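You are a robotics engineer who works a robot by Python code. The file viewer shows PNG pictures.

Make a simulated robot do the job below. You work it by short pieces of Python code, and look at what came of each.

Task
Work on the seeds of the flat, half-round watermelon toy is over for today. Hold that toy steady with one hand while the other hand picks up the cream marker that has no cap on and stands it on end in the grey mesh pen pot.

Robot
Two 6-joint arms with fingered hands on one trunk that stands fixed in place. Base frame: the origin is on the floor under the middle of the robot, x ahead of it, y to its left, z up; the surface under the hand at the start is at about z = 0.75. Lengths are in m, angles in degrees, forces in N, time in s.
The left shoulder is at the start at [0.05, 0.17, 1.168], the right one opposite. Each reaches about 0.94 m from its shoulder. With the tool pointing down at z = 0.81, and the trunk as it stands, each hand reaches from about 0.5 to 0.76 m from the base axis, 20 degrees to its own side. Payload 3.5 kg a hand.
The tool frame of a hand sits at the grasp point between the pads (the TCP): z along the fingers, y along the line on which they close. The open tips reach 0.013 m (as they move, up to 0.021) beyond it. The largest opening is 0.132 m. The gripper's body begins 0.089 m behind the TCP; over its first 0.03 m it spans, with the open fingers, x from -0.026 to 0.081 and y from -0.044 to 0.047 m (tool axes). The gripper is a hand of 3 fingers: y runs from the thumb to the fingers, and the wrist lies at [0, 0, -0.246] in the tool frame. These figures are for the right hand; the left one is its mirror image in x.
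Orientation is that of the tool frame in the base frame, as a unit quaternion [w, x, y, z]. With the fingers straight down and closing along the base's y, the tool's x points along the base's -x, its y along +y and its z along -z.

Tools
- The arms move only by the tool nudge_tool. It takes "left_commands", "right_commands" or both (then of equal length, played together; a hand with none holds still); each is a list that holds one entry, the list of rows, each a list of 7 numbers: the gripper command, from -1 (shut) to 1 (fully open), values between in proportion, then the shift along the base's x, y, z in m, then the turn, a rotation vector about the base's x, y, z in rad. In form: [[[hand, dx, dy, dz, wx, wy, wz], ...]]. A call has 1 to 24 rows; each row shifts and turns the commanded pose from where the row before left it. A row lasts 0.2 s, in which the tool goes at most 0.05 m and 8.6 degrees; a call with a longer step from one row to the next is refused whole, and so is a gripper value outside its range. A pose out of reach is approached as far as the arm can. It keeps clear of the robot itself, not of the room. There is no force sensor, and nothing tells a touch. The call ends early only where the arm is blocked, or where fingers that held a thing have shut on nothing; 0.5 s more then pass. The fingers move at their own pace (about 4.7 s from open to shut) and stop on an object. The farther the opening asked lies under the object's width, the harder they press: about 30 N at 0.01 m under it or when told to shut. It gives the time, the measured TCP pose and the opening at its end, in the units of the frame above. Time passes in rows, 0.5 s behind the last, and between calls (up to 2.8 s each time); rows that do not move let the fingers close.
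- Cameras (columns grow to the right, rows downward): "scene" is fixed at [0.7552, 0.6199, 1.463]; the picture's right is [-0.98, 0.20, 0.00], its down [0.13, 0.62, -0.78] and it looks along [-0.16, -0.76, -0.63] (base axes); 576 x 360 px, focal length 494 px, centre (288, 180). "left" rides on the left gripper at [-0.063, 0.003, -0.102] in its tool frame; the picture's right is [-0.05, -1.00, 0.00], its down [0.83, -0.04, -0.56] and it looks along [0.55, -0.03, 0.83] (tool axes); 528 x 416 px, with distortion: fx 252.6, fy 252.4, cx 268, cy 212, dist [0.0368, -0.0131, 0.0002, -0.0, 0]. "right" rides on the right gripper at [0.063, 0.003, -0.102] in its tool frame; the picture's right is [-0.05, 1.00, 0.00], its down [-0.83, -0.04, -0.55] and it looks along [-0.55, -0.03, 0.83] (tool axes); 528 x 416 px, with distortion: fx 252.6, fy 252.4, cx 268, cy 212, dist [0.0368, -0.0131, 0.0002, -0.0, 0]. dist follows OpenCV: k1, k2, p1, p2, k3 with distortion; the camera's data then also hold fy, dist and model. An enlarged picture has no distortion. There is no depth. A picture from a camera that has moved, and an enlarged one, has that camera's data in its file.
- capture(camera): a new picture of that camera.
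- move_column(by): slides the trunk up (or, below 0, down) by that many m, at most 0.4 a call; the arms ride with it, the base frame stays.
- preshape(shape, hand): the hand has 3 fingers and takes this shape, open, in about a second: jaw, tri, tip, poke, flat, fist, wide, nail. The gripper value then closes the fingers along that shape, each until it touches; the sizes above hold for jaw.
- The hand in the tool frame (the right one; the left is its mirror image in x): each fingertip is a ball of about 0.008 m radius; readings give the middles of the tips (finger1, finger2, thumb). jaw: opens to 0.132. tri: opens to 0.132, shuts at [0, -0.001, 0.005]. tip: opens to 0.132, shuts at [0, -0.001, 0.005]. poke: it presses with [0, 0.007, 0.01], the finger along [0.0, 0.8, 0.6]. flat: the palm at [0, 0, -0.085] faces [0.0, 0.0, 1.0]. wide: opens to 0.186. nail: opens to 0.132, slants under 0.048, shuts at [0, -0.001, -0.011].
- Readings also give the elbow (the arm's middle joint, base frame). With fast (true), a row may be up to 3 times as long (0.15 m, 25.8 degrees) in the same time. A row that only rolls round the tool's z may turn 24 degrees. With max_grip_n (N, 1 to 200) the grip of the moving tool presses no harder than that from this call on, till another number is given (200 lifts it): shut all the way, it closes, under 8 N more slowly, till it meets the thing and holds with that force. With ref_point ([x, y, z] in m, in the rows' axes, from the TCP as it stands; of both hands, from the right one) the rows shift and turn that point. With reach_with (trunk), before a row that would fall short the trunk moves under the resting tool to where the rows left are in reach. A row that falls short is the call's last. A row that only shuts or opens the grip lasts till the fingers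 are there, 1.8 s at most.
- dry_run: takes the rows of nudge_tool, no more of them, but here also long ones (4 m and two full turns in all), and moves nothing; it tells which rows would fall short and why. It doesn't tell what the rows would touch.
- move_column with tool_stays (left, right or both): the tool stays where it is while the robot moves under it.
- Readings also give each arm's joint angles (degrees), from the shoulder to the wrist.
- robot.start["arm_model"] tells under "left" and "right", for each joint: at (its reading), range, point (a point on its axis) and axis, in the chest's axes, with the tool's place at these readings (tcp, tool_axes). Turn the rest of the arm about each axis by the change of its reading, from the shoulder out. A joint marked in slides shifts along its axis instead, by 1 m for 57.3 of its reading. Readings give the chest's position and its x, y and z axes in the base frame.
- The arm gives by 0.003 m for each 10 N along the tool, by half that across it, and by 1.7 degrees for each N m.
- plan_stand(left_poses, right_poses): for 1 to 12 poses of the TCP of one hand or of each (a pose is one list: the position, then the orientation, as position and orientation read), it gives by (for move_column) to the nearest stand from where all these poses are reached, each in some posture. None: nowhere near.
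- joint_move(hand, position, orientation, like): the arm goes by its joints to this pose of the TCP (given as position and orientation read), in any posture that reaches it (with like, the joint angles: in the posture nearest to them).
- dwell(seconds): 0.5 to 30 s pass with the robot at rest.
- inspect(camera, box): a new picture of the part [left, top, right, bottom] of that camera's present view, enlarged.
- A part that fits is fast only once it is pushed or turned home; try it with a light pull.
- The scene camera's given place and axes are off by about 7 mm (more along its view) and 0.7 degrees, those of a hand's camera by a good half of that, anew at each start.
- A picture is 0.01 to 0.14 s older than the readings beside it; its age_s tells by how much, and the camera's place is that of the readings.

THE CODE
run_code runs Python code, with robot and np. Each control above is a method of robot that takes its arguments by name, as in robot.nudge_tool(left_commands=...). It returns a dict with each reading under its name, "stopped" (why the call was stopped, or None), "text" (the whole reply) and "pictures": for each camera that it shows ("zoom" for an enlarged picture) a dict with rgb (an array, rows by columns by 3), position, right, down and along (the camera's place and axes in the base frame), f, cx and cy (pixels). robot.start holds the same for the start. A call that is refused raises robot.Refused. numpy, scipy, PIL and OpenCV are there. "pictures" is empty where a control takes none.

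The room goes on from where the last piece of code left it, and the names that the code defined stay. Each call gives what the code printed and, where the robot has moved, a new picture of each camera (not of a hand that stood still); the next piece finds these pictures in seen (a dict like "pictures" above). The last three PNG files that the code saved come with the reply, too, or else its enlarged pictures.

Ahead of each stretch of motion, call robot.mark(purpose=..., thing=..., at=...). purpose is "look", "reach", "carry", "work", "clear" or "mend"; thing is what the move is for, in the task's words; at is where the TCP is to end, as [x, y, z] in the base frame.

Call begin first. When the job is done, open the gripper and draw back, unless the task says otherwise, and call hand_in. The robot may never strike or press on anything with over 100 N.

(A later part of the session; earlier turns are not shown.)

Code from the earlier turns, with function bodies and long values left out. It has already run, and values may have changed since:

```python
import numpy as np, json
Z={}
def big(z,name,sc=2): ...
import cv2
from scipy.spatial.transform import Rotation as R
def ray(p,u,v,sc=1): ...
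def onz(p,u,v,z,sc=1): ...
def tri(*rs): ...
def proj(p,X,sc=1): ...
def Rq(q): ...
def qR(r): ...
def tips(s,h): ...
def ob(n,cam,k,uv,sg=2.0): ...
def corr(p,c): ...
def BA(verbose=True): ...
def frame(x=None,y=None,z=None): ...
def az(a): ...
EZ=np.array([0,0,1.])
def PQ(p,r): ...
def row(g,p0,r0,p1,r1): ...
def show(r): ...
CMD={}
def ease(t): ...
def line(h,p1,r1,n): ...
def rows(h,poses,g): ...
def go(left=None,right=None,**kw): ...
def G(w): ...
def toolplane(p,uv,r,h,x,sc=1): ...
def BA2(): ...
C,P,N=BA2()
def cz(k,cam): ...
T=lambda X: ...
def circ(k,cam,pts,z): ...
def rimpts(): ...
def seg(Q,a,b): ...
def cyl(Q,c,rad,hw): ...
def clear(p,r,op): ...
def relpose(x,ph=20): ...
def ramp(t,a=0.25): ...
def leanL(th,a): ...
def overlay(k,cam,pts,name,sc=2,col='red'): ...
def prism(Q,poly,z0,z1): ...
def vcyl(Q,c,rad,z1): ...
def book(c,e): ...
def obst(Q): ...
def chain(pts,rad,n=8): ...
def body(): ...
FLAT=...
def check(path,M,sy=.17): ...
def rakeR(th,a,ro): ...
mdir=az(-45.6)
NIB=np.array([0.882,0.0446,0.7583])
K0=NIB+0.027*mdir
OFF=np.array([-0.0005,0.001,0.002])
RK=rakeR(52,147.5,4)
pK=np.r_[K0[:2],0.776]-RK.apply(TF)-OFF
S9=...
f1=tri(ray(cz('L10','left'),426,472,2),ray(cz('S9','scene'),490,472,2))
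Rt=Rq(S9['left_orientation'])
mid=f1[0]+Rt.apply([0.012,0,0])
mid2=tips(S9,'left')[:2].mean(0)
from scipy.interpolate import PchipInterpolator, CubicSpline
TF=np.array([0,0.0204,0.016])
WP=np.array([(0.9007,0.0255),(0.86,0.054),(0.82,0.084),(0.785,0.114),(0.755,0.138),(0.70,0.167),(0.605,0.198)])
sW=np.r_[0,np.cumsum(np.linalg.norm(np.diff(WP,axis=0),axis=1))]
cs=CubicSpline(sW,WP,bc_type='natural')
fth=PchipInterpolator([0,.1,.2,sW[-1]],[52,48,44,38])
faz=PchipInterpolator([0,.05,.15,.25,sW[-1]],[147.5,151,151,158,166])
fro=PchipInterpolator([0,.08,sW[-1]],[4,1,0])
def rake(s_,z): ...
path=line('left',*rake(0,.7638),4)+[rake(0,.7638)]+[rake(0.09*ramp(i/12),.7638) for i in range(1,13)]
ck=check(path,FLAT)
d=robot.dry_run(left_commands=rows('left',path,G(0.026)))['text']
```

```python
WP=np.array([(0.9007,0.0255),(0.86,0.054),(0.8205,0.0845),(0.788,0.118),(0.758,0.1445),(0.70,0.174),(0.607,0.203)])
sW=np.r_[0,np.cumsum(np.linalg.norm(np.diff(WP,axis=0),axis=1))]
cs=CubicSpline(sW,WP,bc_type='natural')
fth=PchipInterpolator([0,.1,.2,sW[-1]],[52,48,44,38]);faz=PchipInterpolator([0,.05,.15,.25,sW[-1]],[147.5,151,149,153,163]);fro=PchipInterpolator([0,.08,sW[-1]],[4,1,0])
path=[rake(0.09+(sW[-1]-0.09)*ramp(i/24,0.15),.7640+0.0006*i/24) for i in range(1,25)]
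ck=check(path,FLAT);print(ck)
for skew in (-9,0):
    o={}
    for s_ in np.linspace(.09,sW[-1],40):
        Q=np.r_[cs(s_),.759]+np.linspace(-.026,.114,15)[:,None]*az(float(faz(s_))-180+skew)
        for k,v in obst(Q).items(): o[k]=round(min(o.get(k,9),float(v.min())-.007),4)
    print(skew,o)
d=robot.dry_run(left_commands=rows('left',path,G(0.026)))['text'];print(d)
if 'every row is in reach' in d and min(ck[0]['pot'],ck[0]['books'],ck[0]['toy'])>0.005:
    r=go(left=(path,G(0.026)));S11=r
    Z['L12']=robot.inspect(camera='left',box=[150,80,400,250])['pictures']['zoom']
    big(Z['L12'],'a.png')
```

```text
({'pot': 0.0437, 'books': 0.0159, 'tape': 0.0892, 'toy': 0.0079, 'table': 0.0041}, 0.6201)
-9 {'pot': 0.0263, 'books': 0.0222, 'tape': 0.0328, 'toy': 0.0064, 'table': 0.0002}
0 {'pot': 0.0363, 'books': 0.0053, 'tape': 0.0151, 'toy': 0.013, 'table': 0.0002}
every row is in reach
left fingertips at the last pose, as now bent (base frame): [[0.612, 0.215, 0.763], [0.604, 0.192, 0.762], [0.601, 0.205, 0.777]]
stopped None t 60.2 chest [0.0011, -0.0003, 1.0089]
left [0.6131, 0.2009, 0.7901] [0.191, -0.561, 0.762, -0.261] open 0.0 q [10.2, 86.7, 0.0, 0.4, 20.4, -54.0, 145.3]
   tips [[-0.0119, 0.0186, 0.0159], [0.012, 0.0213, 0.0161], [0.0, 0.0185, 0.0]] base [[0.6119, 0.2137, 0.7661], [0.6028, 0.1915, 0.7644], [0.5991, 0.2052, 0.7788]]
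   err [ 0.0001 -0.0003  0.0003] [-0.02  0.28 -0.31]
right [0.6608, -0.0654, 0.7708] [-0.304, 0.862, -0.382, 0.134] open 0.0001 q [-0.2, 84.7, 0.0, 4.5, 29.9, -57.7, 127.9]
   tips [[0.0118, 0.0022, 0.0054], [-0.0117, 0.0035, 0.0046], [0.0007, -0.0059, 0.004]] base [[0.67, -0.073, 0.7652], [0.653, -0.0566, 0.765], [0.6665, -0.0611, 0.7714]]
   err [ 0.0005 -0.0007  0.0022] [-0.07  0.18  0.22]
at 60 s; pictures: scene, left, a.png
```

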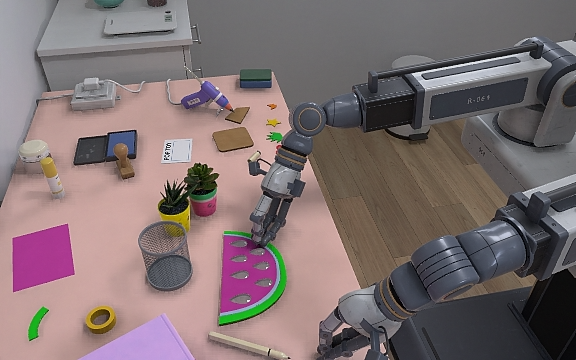

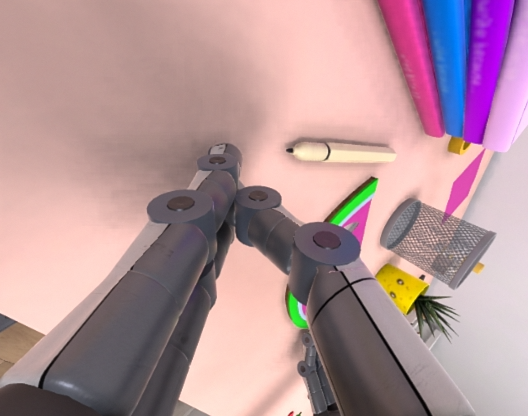

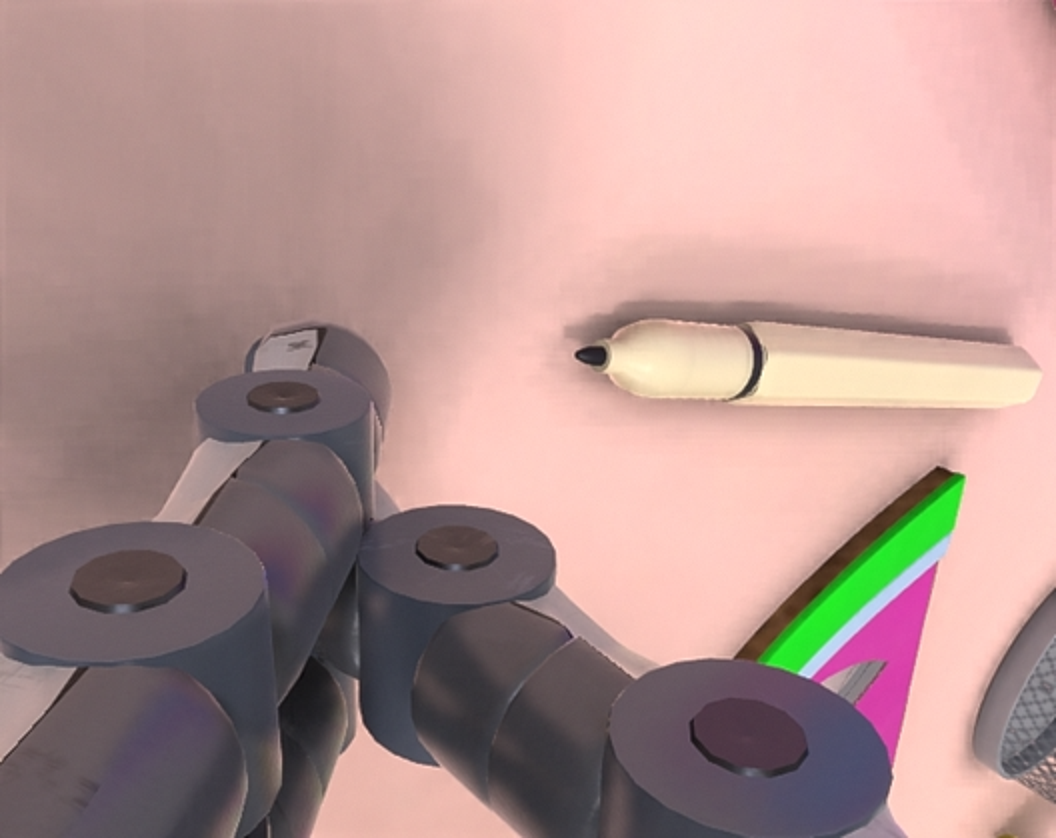

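```python
Z['S11']=robot.inspect(camera='scene',box=[195,290,305,360])['pictures']['zoom']
Z['L13']=robot.inspect(camera='left',box=[350,0,528,175])['pictures']['zoom']
big(Z['S11'],'a.png');big(Z['L13'],'b.png')
c=cz('L12','left')
print(onz(c,574,356,.759,2),onz(c,1020,374,.759,2),'toy corner',onz(c,965,476,.7583,2))
```

```text
[0.654  0.1943 0.759 ] [0.7756 0.126  0.759 ] toy corner [0.7603 0.1065 0.7583]
at 63 s; pictures: a.png, b.png
```

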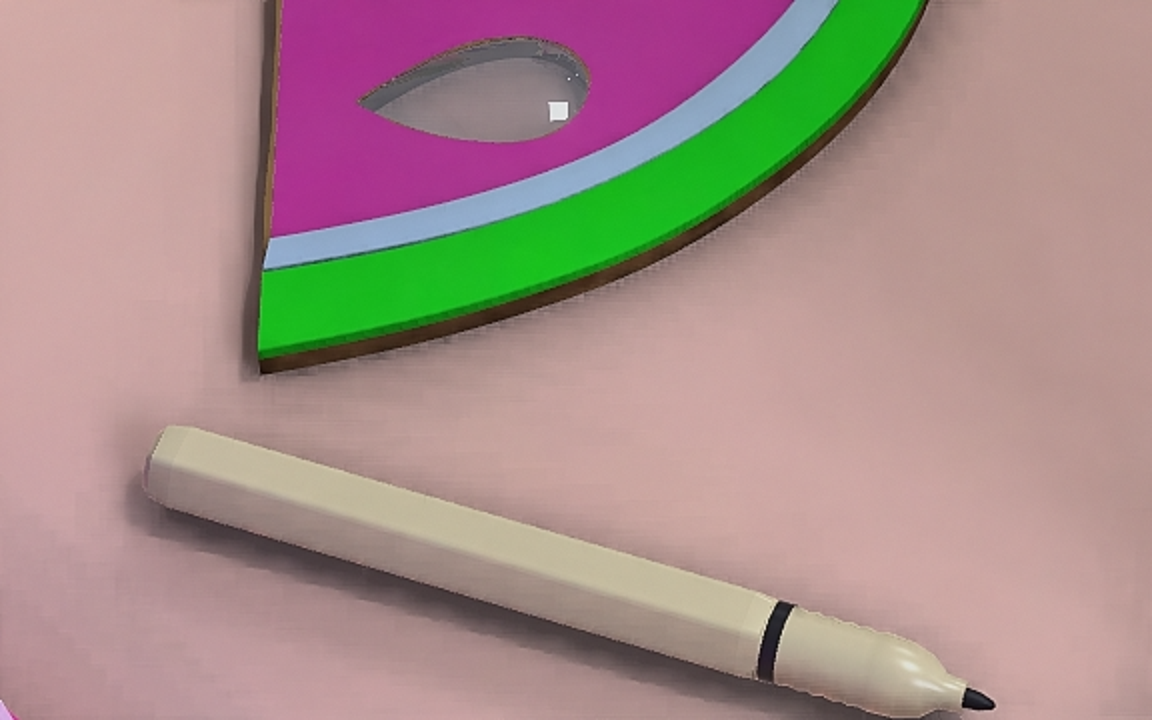

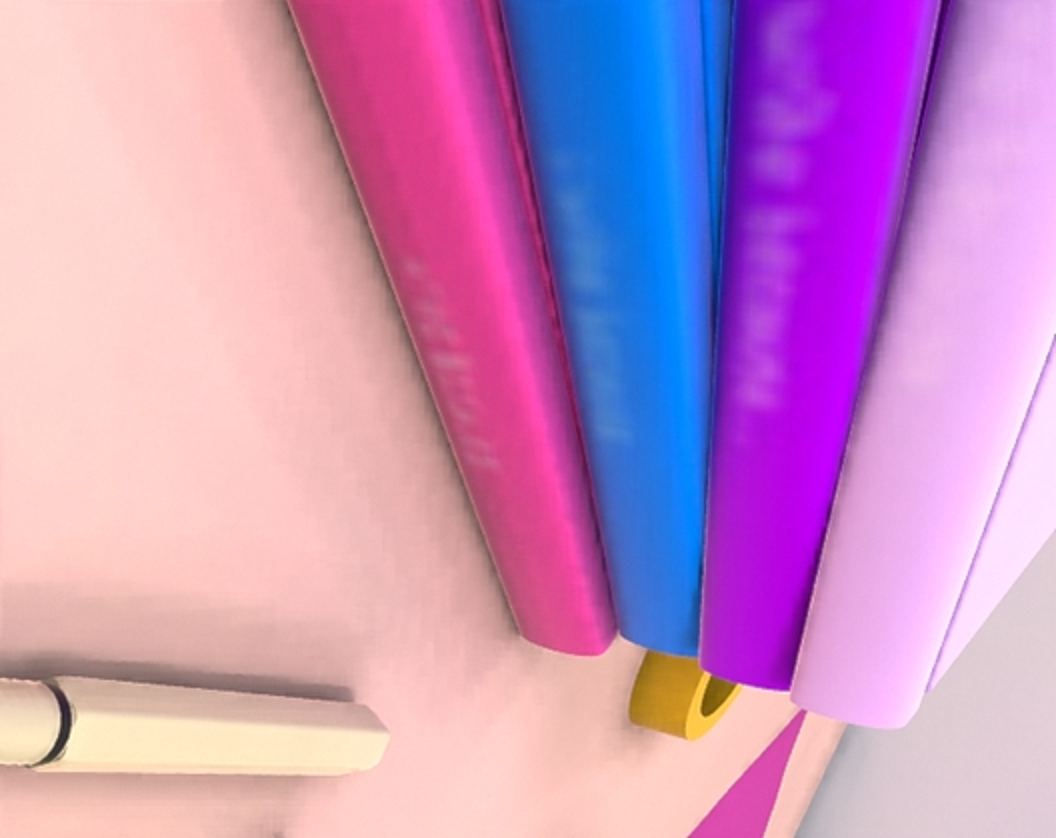

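```python
NIB=tri(ray(cz('L12','left'),574,356,2),ray(cz('S11','scene'),997,705,2));print(NIB);NIB=NIB[0]
BUT=tri(ray(cz('L12','left'),1020,374,2),ray(cz('S11','scene'),156,462,2));print(BUT);BUT=BUT[0]
RG=onz(cz('S11','scene'),778,642,NIB[2],2)
ma=np.degrees(np.arctan2(*(NIB-BUT)[1::-1]));print(ma,np.linalg.norm(NIB-BUT),np.linalg.norm(RG-BUT),np.linalg.norm(onz(cz('S11','scene'),756,634,NIB[2],2)-BUT))
print('pink spine',onz(cz('L13','left'),286,0,.753,2),onz(cz('L13','left'),521,634,.753,2))
RG2=frame(x=az(ma),z=-EZ)
GP=BUT+0.087*az(ma);print(GP)
pA=np.r_[GP[:2],0.835]
p0,r0=CMD['left'];rv=(RG2*r0.inv()).as_rotvec();print(np.degrees(np.linalg.norm(rv)));n=20;path=[]
for i in range(1,n+1):
    t=i/n;u=(t-0.12)/0.88
    path.append((p0+(pA-p0)*np.array([ease(u),ease(u),ease(t/0.55)]),R.from_rotvec(rv*ramp(u,0.2))*r0))
ck=check(path,FLAT);print(ck)
d=robot.dry_run(left_commands=rows('left',path,G(0.026)))['text'];print(d)
if 'every row is in reach' in d and min(ck[0]['pot'],ck[0]['books'],ck[0]['toy'])>0.015:
    robot.mark(purpose='mend',thing='cream marker with no cap: pick it up again',at=[float(GP[0]),float(GP[1]),0.76])
    r=go(left=(path,G(0.026)))
    r=robot.preshape(shape='nail',hand='left');show(r);S12=r
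    Z['L14']=robot.inspect(camera='left',box=[140,90,400,300])['pictures']['zoom']
    Z['S12']=robot.inspect(camera='scene',box=[195,255,335,360])['pictures']['zoom']
    Z['Rf']=robot.capture(camera='right')['pictures']['right']
    big(Z['L14'],'a.png');big(Z['S12'],'b.png');big(Z['Rf'],'c.png')
```

```text
(array([0.6539, 0.1945, 0.7591]), [0.00012415154453066809, 0.00012415154453070278])
(array([0.7756, 0.1261, 0.759 ]), [3.5388252554608446e-05, 3.538825255470546e-05])
150.65585792276 0.13954029383541333 0.10435604782143491 0.10068035271081778
pink spine [0.7391 0.2473 0.753 ] [0.8477 0.1121 0.753 ]
[0.6997 0.1687 0.759 ]
107.28457532868198
({'pot': 0.1498, 'books': 0.0581, 'tape': 0.233, 'toy': 0.0871, 'table': 0.0058}, 0.6532)
every row is in reach
left fingertips at the last pose, as now bent (base frame): [[0.72, 0.18, 0.817], [0.7, 0.193, 0.817], [0.709, 0.185, 0.833]]
stopped None t 69.0 chest [0.0013, -0.0004, 1.0089]
left [0.7008, 0.1671, 0.8332] [0.0, 0.255, 0.967, -0.001] open 0.0 q [-0.2, 96.3, 0.0, 13.4, 0.0, -96.2, 60.6]
   tips [[-0.0119, 0.0186, 0.0159], [0.012, 0.0213, 0.0161], [0.0, 0.0185, 0.0]] base [[0.7203, 0.1774, 0.8173], [0.7009, 0.1915, 0.8171], [0.7099, 0.1832, 0.8332]]
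   err [ 0.0011 -0.0016 -0.0018] [-0.11  0.03 -0.2 ]
right [0.6608, -0.0653, 0.7707] [-0.304, 0.862, -0.382, 0.134] open 0.0001 q [-0.2, 84.7, 0.0, 4.5, 29.9, -57.7, 127.9]
   tips [[0.0118, 0.0022, 0.0054], [-0.0117, 0.0035, 0.0046], [0.0007, -0.0059, 0.004]] base [[0.67, -0.0729, 0.7651], [0.653, -0.0565, 0.7649], [0.6665, -0.061, 0.7713]]
   err [ 0.0005 -0.0006  0.0021] [-0.07  0.18  0.22]
stopped None t 70.0 chest [0.0013, -0.0004, 1.0089]
left [0.7007, 0.1672, 0.8331] [0.0, 0.255, 0.967, -0.001] open 0.1223 q [-0.2, 96.3, 0.0, 13.4, 0.0, -96.1, 60.7]
   tips [[-0.0115, 0.0648, 0.0104], [0.0121, 0.0695, 0.0091], [0.0003, -0.0721, 0.0038]] base [[0.7427, 0.2179, 0.8226], [0.7244, 0.2336, 0.8239], [0.6649, 0.1046, 0.8294]]
   err [ 0.001  -0.0015 -0.0019] [-0.11  0.03 -0.2 ]
right [0.6608, -0.0653, 0.7707] [-0.304, 0.862, -0.382, 0.134] open 0.0001 q [-0.2, 84.7, 0.0, 4.5, 29.9, -57.7, 127.9]
   tips [[0.0118, 0.0022, 0.0054], [-0.0117, 0.0035, 0.0046], [0.0007, -0.0059, 0.004]] base [[0.67, -0.0729, 0.7651], [0.653, -0.0565, 0.7649], [0.6665, -0.061, 0.7713]]
   err [ 0.0005 -0.0006  0.0021] [-0.07  0.18  0.22]
at 70 s; pictures: scene, left, a.png, b.png, c.png
```

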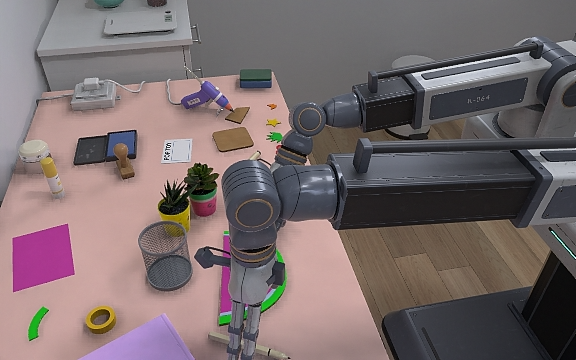

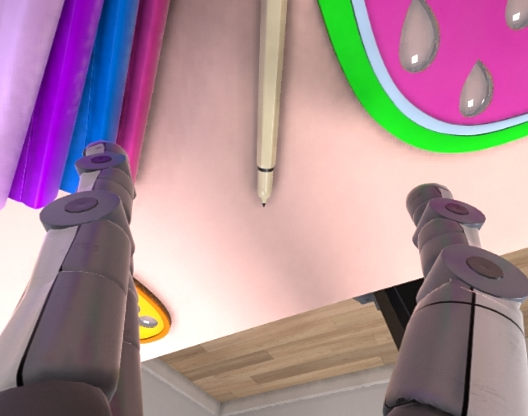

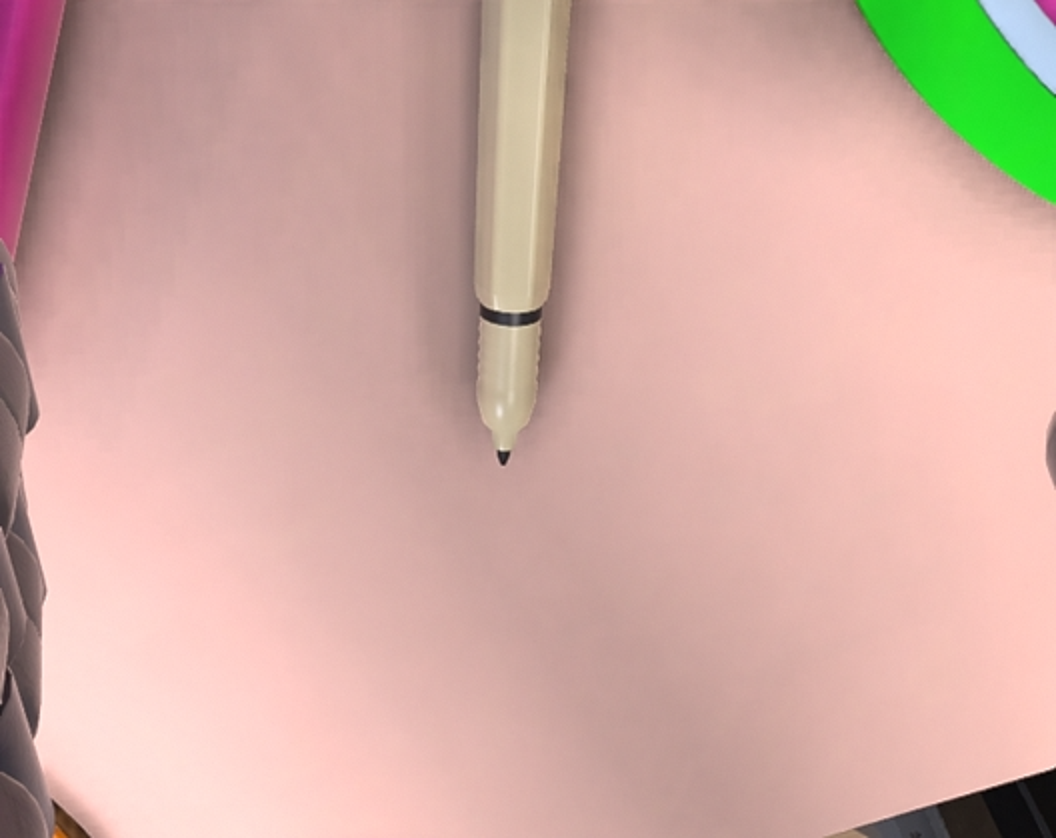

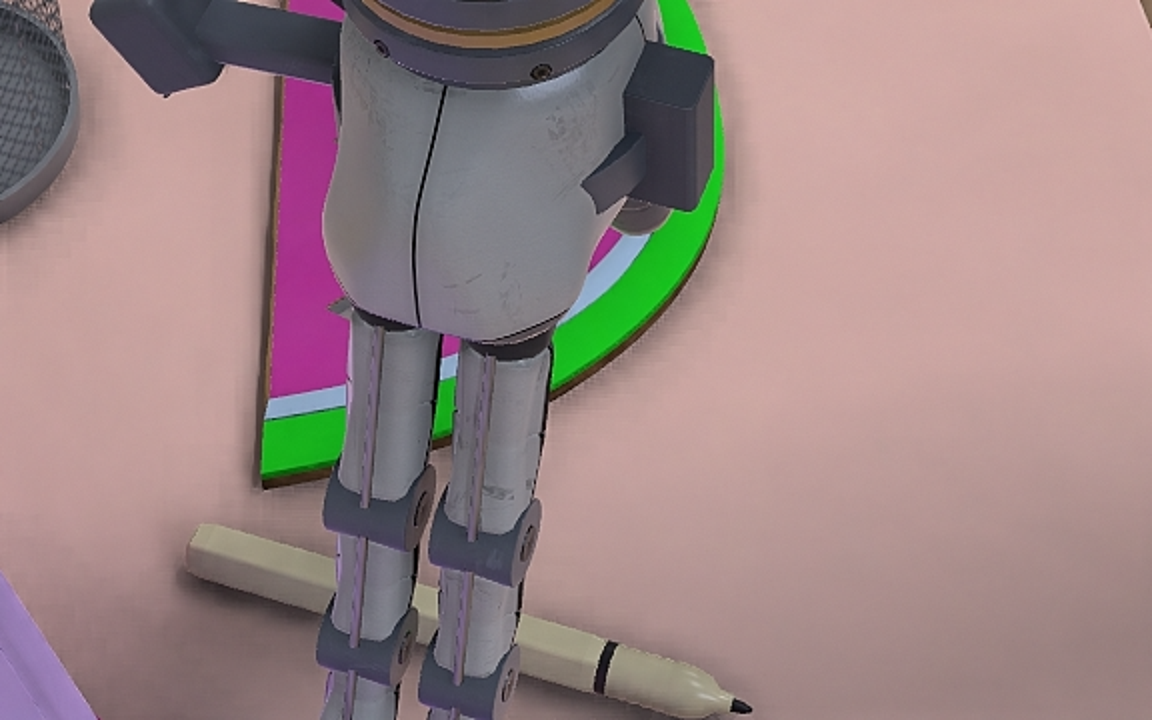

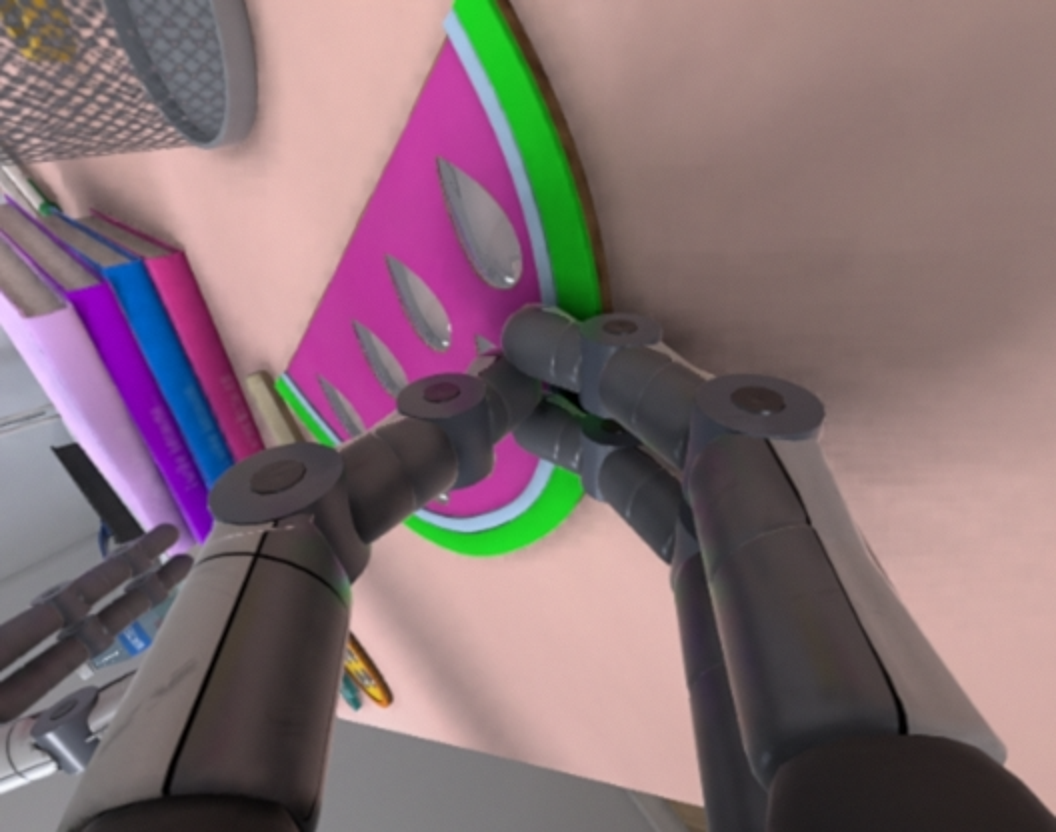

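```python
OFF=np.array([0.0008,-0.001,-0.0018])
pB=np.r_[GP[:2],0.785]-OFF
p0,r0=CMD['left'];n=22
path=[(p0+(pB-p0)*ease((i/n-0.25)/0.75),RG2) for i in range(1,n+1)]
r=go(left=(path,G(0.025)));S13=r
Z['L15']=robot.inspect(camera='left',box=[140,90,400,300])['pictures']['zoom']
Z['S13']=robot.inspect(camera='scene',box=[195,290,305,360])['pictures']['zoom']
Z['R16']=robot.inspect(camera='right',box=[20,190,180,340])['pictures']['zoom']
big(Z['L15'],'a.png');big(Z['S13'],'b.png');big(Z['R16'],'c.png')
```

```text
stopped None t 79.1 chest [0.0013, -0.0004, 1.0089]
left [0.6991, 0.17, 0.7856] [0.0, 0.255, 0.967, -0.001] open 0.0249 q [0.0, 92.1, 0.0, 13.1, 0.0, -92.0, 60.6]
   tips [[-0.0124, 0.0205, -0.0113], [0.0122, 0.0209, -0.0111], [0.0003, -0.0224, -0.0113]] base [[0.72, 0.1817, 0.7969], [0.6988, 0.1942, 0.7967], [0.6878, 0.1507, 0.7969]]
   err [ 0.0002  0.0003 -0.0012] [-0.11  0.03 -0.2 ]
right [0.6609, -0.0653, 0.7707] [-0.304, 0.862, -0.382, 0.134] open 0.0001 q [-0.2, 84.7, 0.0, 4.5, 29.9, -57.7, 127.9]
   tips [[0.0118, 0.0022, 0.0054], [-0.0117, 0.0035, 0.0046], [0.0007, -0.0059, 0.004]] base [[0.6701, -0.0729, 0.7651], [0.6531, -0.0565, 0.7649], [0.6666, -0.061, 0.7713]]
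   err [ 0.0006 -0.0006  0.0021] [-0.07  0.18  0.22]
at 80 s; pictures: scene, left, a.png, b.png, c.png
```

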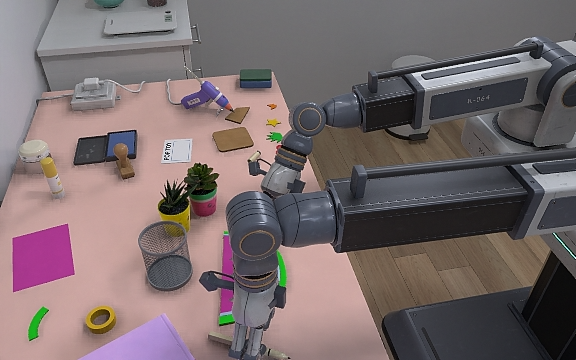

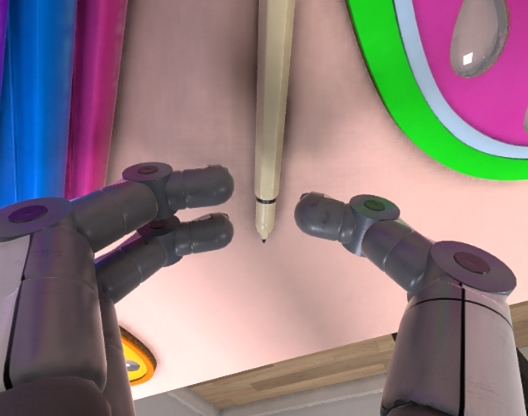

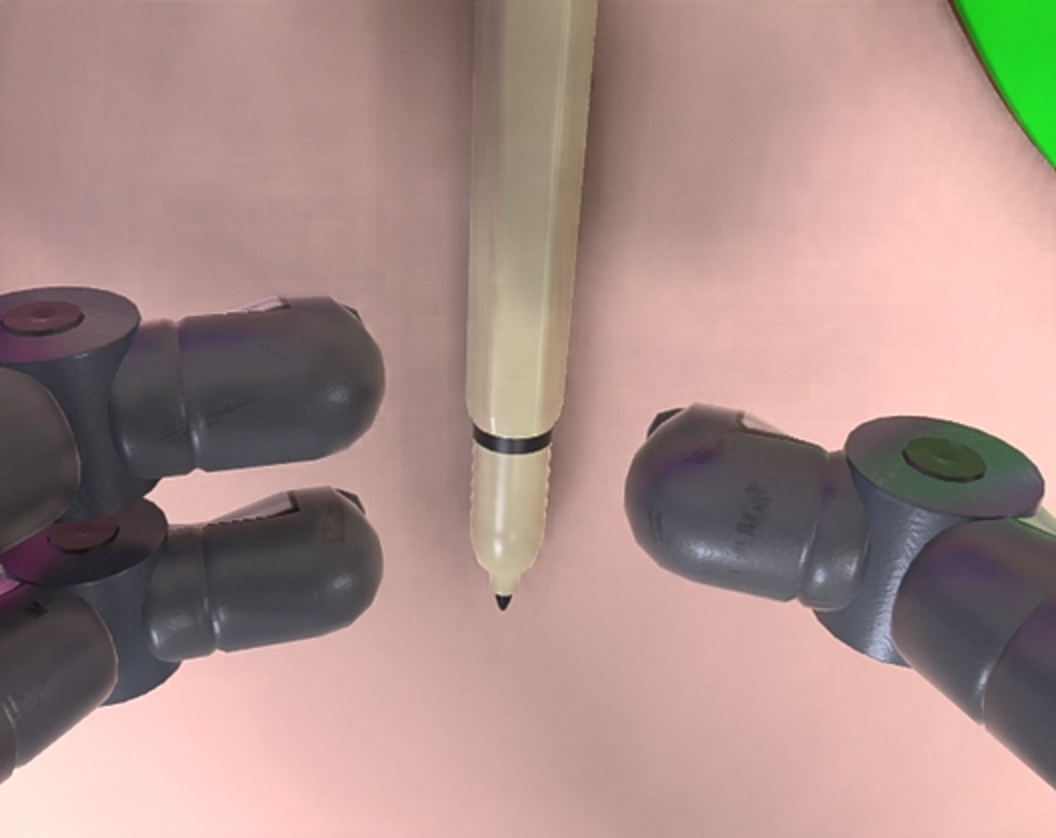

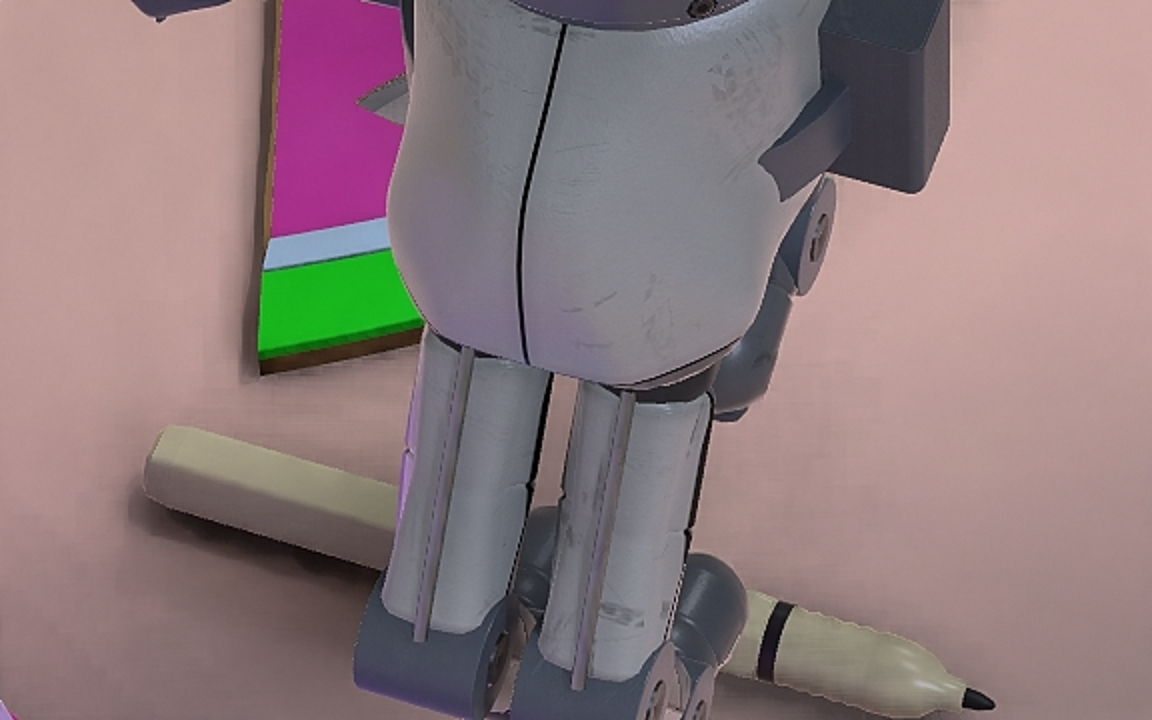

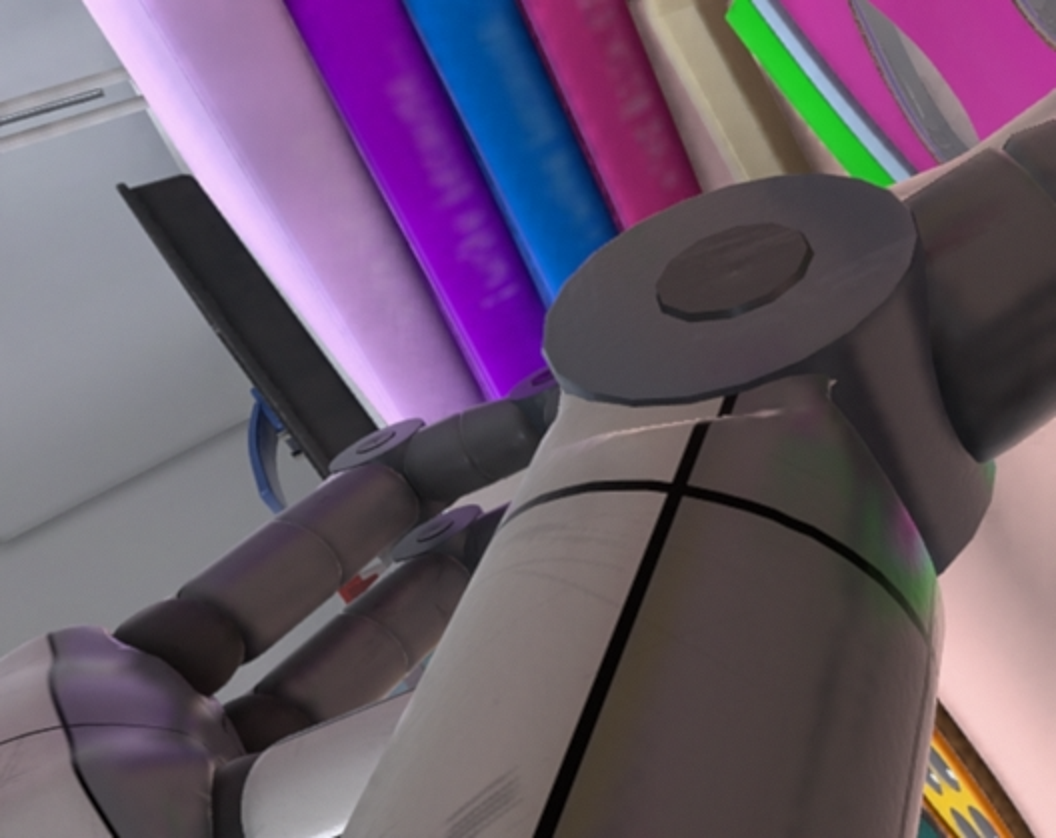

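```python
seen13=dict(seen);pl=corr(seen13['left'],C['left'])
KNU={}
for n,uv,x in (('fdip',(148,169),-0.022),('fpip',(28,214),-0.023),('tdip',(374,205),-0.011),('tpip',(471,262),-0.012)):
    KNU[n]=toolplane(pl,uv,S13,'left',x);print(n,KNU[n])
c=cz('L15','left')
for n,uv,x in (('f1',(303,377),-.012),('f2',(308,563),.012),('th',(712,490),0)): print(n,toolplane(c,uv,S13,'left',x,2))
Rt=Rq(S13['left_orientation']);T=lambda X:Rt.inv().apply(X-S13['left_position'])
for n,uv in (('nib',(503,611)),('ring',(512,435)),('barrel',(518,350)),('barrel',(535,10))):
    X=onz(c,*uv,0.759,2);print(n,X,T(X))
def NAIL(op=0):
    f=[chain([(x,.0207+op,-.0112),(x,KNU['fdip'][1]+op,KNU['fdip'][2]),(x,KNU['fpip'][1]+.6*op,KNU['fpip'][2]),(x,.026,-.089)],[.0085,.0105,.0115]) for x in (-.012,.012)]
    t=chain([(0,-.0224-op,-.0112),(0,KNU['tdip'][1]-op,KNU['tdip'][2]),(0,KNU['tpip'][1]-.6*op,KNU['tpip'][2]),(0,-.028,-.089)],[.009,.011,.013])
    k=[[x,KNU['fpip'][1]+.6*op+.0095*np.cos(a),KNU['fpip'][2]+.0095*np.sin(a),0] for x in (-.024,.024) for a in np.linspace(0,6.28,12)]
    return np.r_[body(),*f,t,np.array(k)]
print(check([(np.r_[GP[:2],.750],RG2)],NAIL()))
```

```text
fdip [-0.022   0.0383 -0.023 ]
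fpip [-0.023   0.0531 -0.0516]
tdip [-0.011  -0.0399 -0.0206]
tpip [-0.012  -0.0552 -0.0496]
f1 [-0.012   0.0198 -0.0127]
f2 [ 0.012   0.0211 -0.011 ]
th [ 0.     -0.0219 -0.011 ]
nib [0.6547 0.1931 0.759 ] [ 0.05   -0.0017  0.0266]
ring [0.6838 0.1769 0.759 ] [ 0.0167 -0.0015  0.0266]
barrel [0.6955 0.1701 0.759 ] [ 0.0032 -0.0017  0.0266]
barrel [0.7328 0.1493 0.759 ] [-0.0395 -0.0013  0.0266]
({'pot': 0.115, 'books': 0.0185, 'tape': 0.1902, 'toy': 0.0282, 'table': 0.0004}, 0.6494)
at 80 s; pictures: none, as the robot has not moved
```

```python
pC=CMD['left'][0]+RG2.apply([-0.001,-0.0006,0])+(0.7493-0.7856)*EZ
r=go(left=(line('left',pC,RG2,7),G(0.025)));S14=r
Z['L16']=robot.inspect(camera='left',box=[170,120,370,300])['pictures']['zoom']
Z['S14']=robot.inspect(camera='scene',box=[205,300,301,360])['pictures']['zoom']
big(Z['L16'],'a.png');big(Z['S14'],'b.png')
```

```text
stopped None t 83.2 chest [0.0014, -0.0004, 1.0089]
left [0.6993, 0.1684, 0.7495] [0.0, 0.255, 0.967, -0.001] open 0.0249 q [-0.1, 88.8, 0.0, 13.1, 0.0, -88.7, 60.6]
   tips [[-0.0124, 0.0205, -0.0113], [0.0122, 0.0209, -0.0111], [0.0003, -0.0224, -0.0113]] base [[0.7202, 0.1801, 0.7608], [0.699, 0.1926, 0.7606], [0.688, 0.1491, 0.7608]]
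   err [-0.0002 -0.0003 -0.001 ] [-0.11  0.03 -0.2 ]
right [0.6609, -0.0653, 0.7707] [-0.304, 0.862, -0.382, 0.134] open 0.0001 q [-0.2, 84.7, 0.0, 4.5, 29.9, -57.7, 127.9]
   tips [[0.0118, 0.0022, 0.0054], [-0.0114, 0.0028, 0.0051], [0.0007, -0.0059, 0.004]] base [[0.6701, -0.0729, 0.7651], [0.654, -0.0562, 0.765], [0.6666, -0.061, 0.7713]]
   err [ 0.0006 -0.0006  0.0021] [-0.07  0.18  0.22]
at 84 s; pictures: scene, left, a.png, b.png
```

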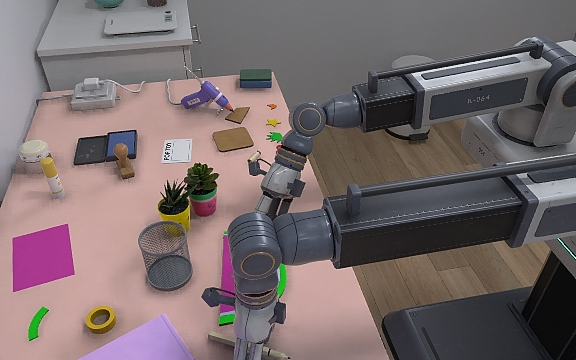

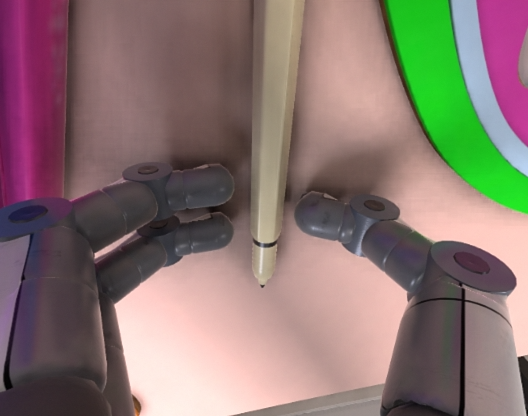

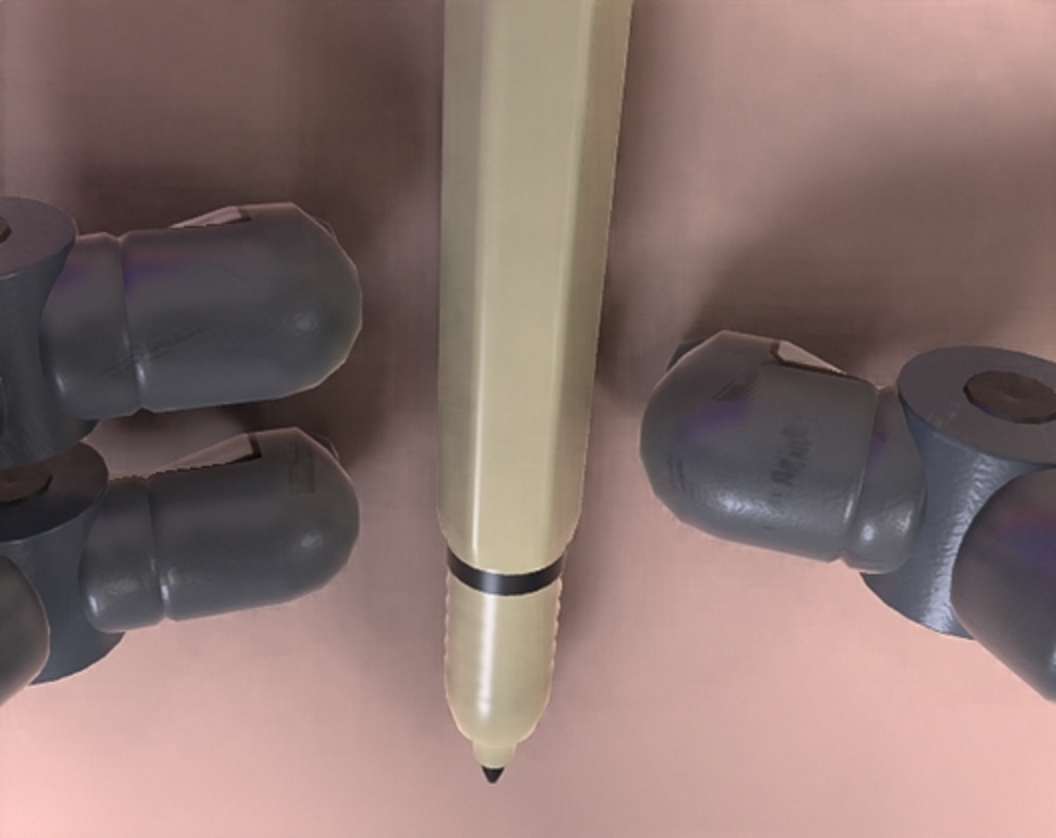

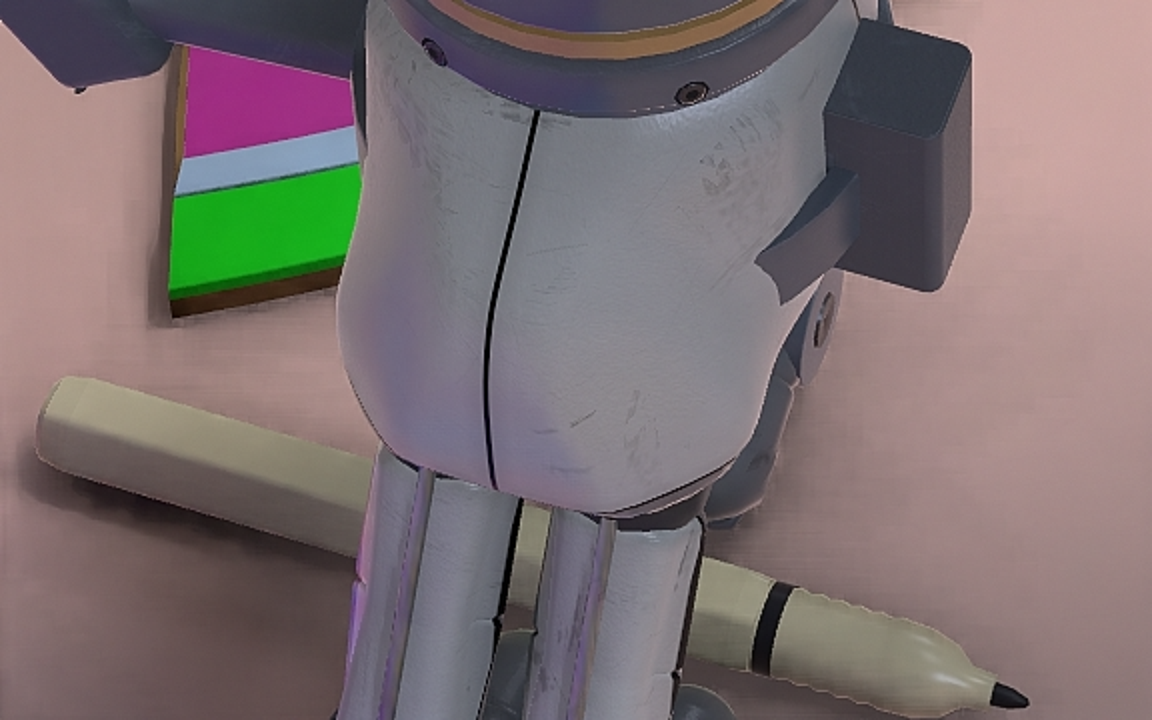

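```python
seen14=dict(seen)
def shift(a,b,box):
    l,t,r_,bt=box
    g=lambda im:cv2.GaussianBlur(cv2.cvtColor(im,cv2.COLOR_RGB2GRAY).astype(np.float32),(0,0),.8)
    A,B=g(a),g(b);w=np.array([[1,0,l],[0,1,t]],np.float32)
    try:
        cc,w=cv2.findTransformECC(A[t:bt,l:r_],B,w,cv2.MOTION_TRANSLATION,(3,100,1e-6));return np.round([w[0,2]-l,w[1,2]-t,cc],2)
    except Exception as e: return None
BX={'fdip':(133,164,165,176),'tdip':(358,198,392,214),'ring':(250,235,282,255),'ftip':(195,172,228,200),'ttip':(303,200,335,228)}
print({k:shift(seen13['left']['rgb'],seen14['left']['rgb'],b) for k,b in BX.items()})
r=go(left=(line('left',pC-0.0015*EZ,RG2,2),G(0.025)));S15=r
im15=robot.capture(camera='left')['pictures']['left']
print({k:shift(seen14['left']['rgb'],im15['rgb'],b) for k,b in BX.items()})
c=corr(seen14['left'],C['left']);print('expected ring shift',proj(c,RG+0.0015*EZ)-proj(c,RG))
Z['L17']=robot.inspect(camera='left',box=[170,120,370,300])['pictures']['zoom'];big(Z['L17'],'a.png')
```

```text
{'fdip': array([ 2.13, -0.32,  0.83]), 'tdip': array([-0.51, -0.4 ,  0.96]), 'ring': None, 'ftip': array([-1.03,  0.44,  0.58]), 'ttip': array([0.43, 0.55, 0.98])}
stopped None t 86.0 chest [0.0014, -0.0004, 1.0089]
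left [0.6997, 0.169, 0.7469] [0.0, 0.255, 0.967, -0.001] open 0.0249 q [-0.1, 88.7, 0.0, 13.1, 0.0, -88.6, 60.6]
   tips [[-0.0124, 0.0205, -0.0113], [0.0122, 0.0209, -0.0111], [0.0003, -0.0224, -0.0113]] base [[0.7206, 0.1807, 0.7582], [0.6994, 0.1932, 0.758], [0.6884, 0.1497, 0.7582]]
   err [ 0.0002  0.0003 -0.0021] [-0.11  0.03 -0.2 ]
right [0.6609, -0.0653, 0.7707] [-0.304, 0.862, -0.382, 0.134] open 0.0001 q [-0.2, 84.7, 0.0, 4.5, 29.9, -57.7, 127.9]
   tips [[0.0118, 0.0022, 0.0054], [-0.0114, 0.0028, 0.0051], [0.0007, -0.0059, 0.004]] base [[0.6701, -0.0729, 0.7651], [0.654, -0.0562, 0.765], [0.6666, -0.061, 0.7713]]
   err [ 0.0006 -0.0006  0.0021] [-0.07  0.18  0.22]
{'fdip': array([ 0.1 , -0.08,  0.98]), 'tdip': array([ 0.16, -0.02,  1.  ]), 'ring': array([0.08, 1.18, 1.  ]), 'ftip': array([-0.18,  0.06,  0.98]), 'ttip': array([0.21, 0.04, 1.  ])}
expected ring shift [[-0.0447  2.1388]]
at 86 s; pictures: scene, a.png
```

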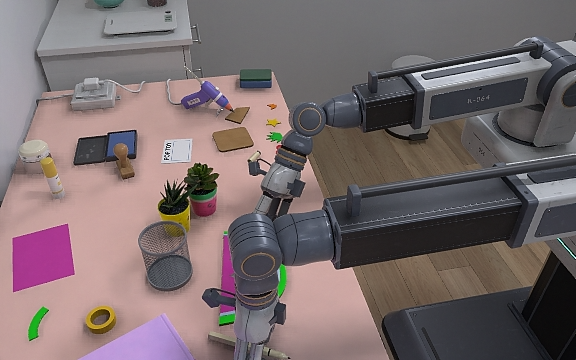

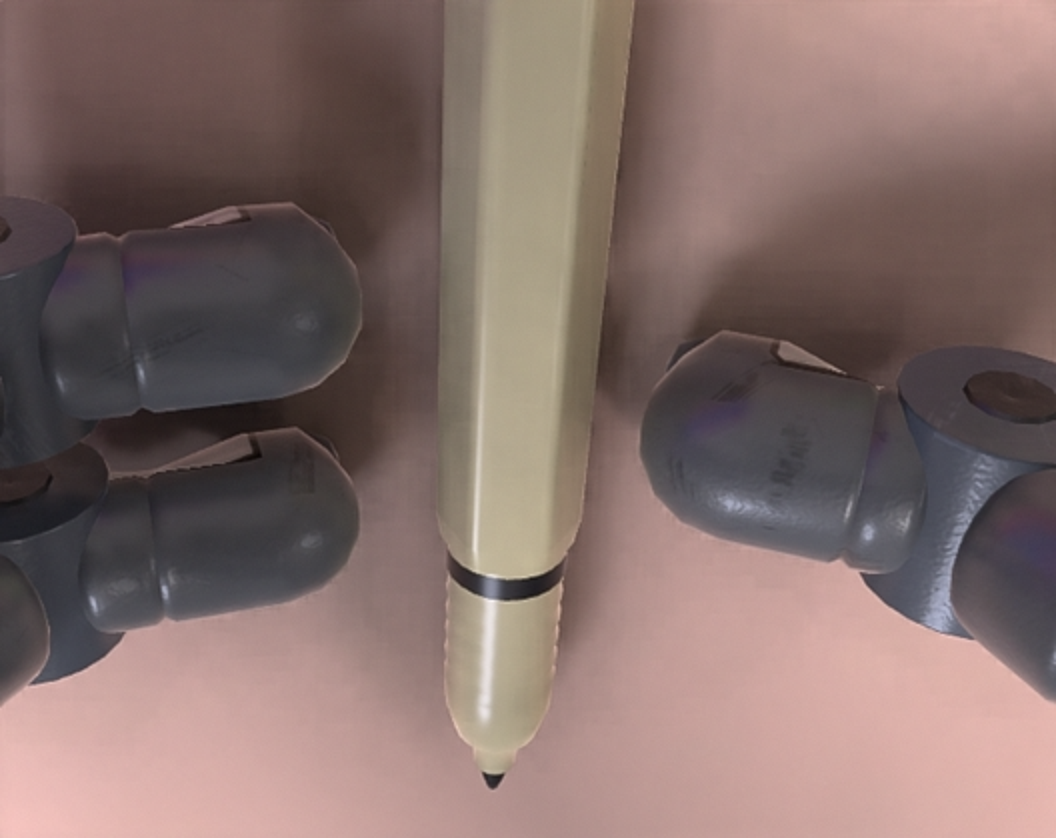

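```python
Z['S15']=robot.inspect(camera='scene',box=[205,300,301,360])['pictures']['zoom']
for n,b in {'screw':(330,35,362,60),'screw2':(203,12,230,38),'knuckle':(290,235,360,275),'butt':(12,180,70,240)}.items(): print(n,shift(Z['S14']['rgb'],Z['S15']['rgb'],b))
X=np.array(S15['left_position'])+RG2.apply([0.02,0.03,-0.15]);c=cz('S15','scene');print('expected',proj(c,X-0.0015*EZ)-proj(c,X))
for n,b in {'ring':(215,270,290,310),'tdip':(470,175,525,220),'fnail':(85,95,140,120),'tnail':(380,162,430,192),'f2nail':(85,212,140,238)}.items(): print(n,shift(Z['L16']['rgb'],Z['L17']['rgb'],b))
c=cz('L16','left');print('expected',proj(c,RG+0.0015*EZ)-proj(c,RG))
c=cz('L17','left');Rt=Rq(S15['left_orientation'])
for z in (-.012,-.010,-.008):
    zz=S15['left_position'][2]-z;A_,B_=onz(c,447,562,zz,2),onz(c,567,560,zz,2);print(z,np.linalg.norm(A_-B_),Rt.inv().apply((A_+B_)/2-S15['left_position']),Rt.inv().apply(onz(c,492,790,zz,2)-S15['left_position']))
```

```text
screw [1.57 3.76 1.  ]
screw2 [1.71 3.64 1.  ]
knuckle [1.64 3.35 1.  ]
butt [-0.05 -0.01  1.  ]
expected [[0.1825 4.0336]]
ring [0.3  2.46 1.  ]
tdip [ 0.24 -0.13  0.99]
fnail [ 0.03 -0.02  1.  ]
tnail [0.04 0.01 0.98]
f2nail [-0.33  1.02  0.83]
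expected [[-0.1032  4.9933]]
-0.012 0.011684838595081662 [ 0.017  -0.0014 -0.012 ] [ 0.0506 -0.0014 -0.012 ]
-0.01 0.011948903975719525 [ 0.0186 -0.0015 -0.01  ] [ 0.053  -0.0015 -0.01  ]
-0.008 0.012212969356357389 [ 0.0203 -0.0016 -0.008 ] [ 0.0555 -0.0015 -0.008 ]
at 88 s; pictures: 129_zoom.png
```

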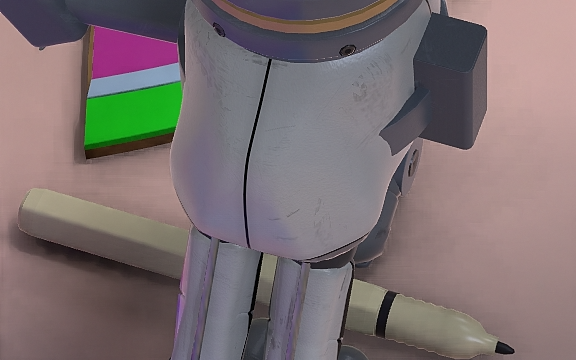

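```python
r=go(left=(line('left',pC-0.003*EZ,RG2,2),G(0.025)));S16=r
Z['L18']=robot.inspect(camera='left',box=[170,120,370,300])['pictures']['zoom']
Z['S16']=robot.inspect(camera='scene',box=[205,300,301,360])['pictures']['zoom']
SB={'screw':(330,35,362,60),'screw2':(203,12,230,38),'knuckle':(290,235,360,275),'butt':(12,180,70,240)}
LB={'ring':(215,270,290,310),'tdip':(470,175,525,220),'fnail':(85,95,140,120),'tnail':(380,162,430,192),'f2nail':(85,212,140,238)}
for n,b in SB.items(): print(n,shift(Z['S15']['rgb'],Z['S16']['rgb'],b))
for n,b in LB.items(): print(n,shift(Z['L17']['rgb'],Z['L18']['rgb'],b))
big(Z['L18'],'a.png')
```

```text
stopped None t 91.1 chest [0.0012, -0.0004, 1.0089]
left [0.6991, 0.1689, 0.7472] [0.0, 0.255, 0.967, -0.001] open 0.025 q [0.0, 88.6, 0.0, 13.1, 0.1, -88.6, 60.6]
   tips [[-0.0124, 0.0205, -0.0113], [0.0122, 0.0209, -0.0111], [0.0003, -0.0224, -0.0113]] base [[0.72, 0.1806, 0.7585], [0.6988, 0.1931, 0.7583], [0.6878, 0.1496, 0.7585]]
   err [-0.0004  0.0002 -0.0003] [-0.11  0.03 -0.2 ]
right [0.6609, -0.0653, 0.7707] [-0.304, 0.862, -0.382, 0.134] open 0.0001 q [-0.2, 84.7, 0.0, 4.5, 29.9, -57.6, 127.9]
   tips [[0.0118, 0.0022, 0.0054], [-0.012, 0.0027, 0.0053], [0.0007, -0.0059, 0.004]] base [[0.6701, -0.0729, 0.7651], [0.6537, -0.0556, 0.7649], [0.6666, -0.061, 0.7713]]
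   err [ 0.0006 -0.0006  0.0021] [-0.07  0.18  0.22]
screw [-0.59  2.84  0.99]
screw2 [-0.82  2.49  0.99]
knuckle [-0.5   2.43  1.  ]
butt [ 0.05 -0.04  1.  ]
ring [0.12 3.21 1.  ]
tdip [-0.49  0.2   1.  ]
fnail [0.02 0.01 1.  ]
tnail [-0.93  0.61  1.  ]
f2nail [0.07 0.56 0.93]
at 91 s; pictures: scene, a.png
```

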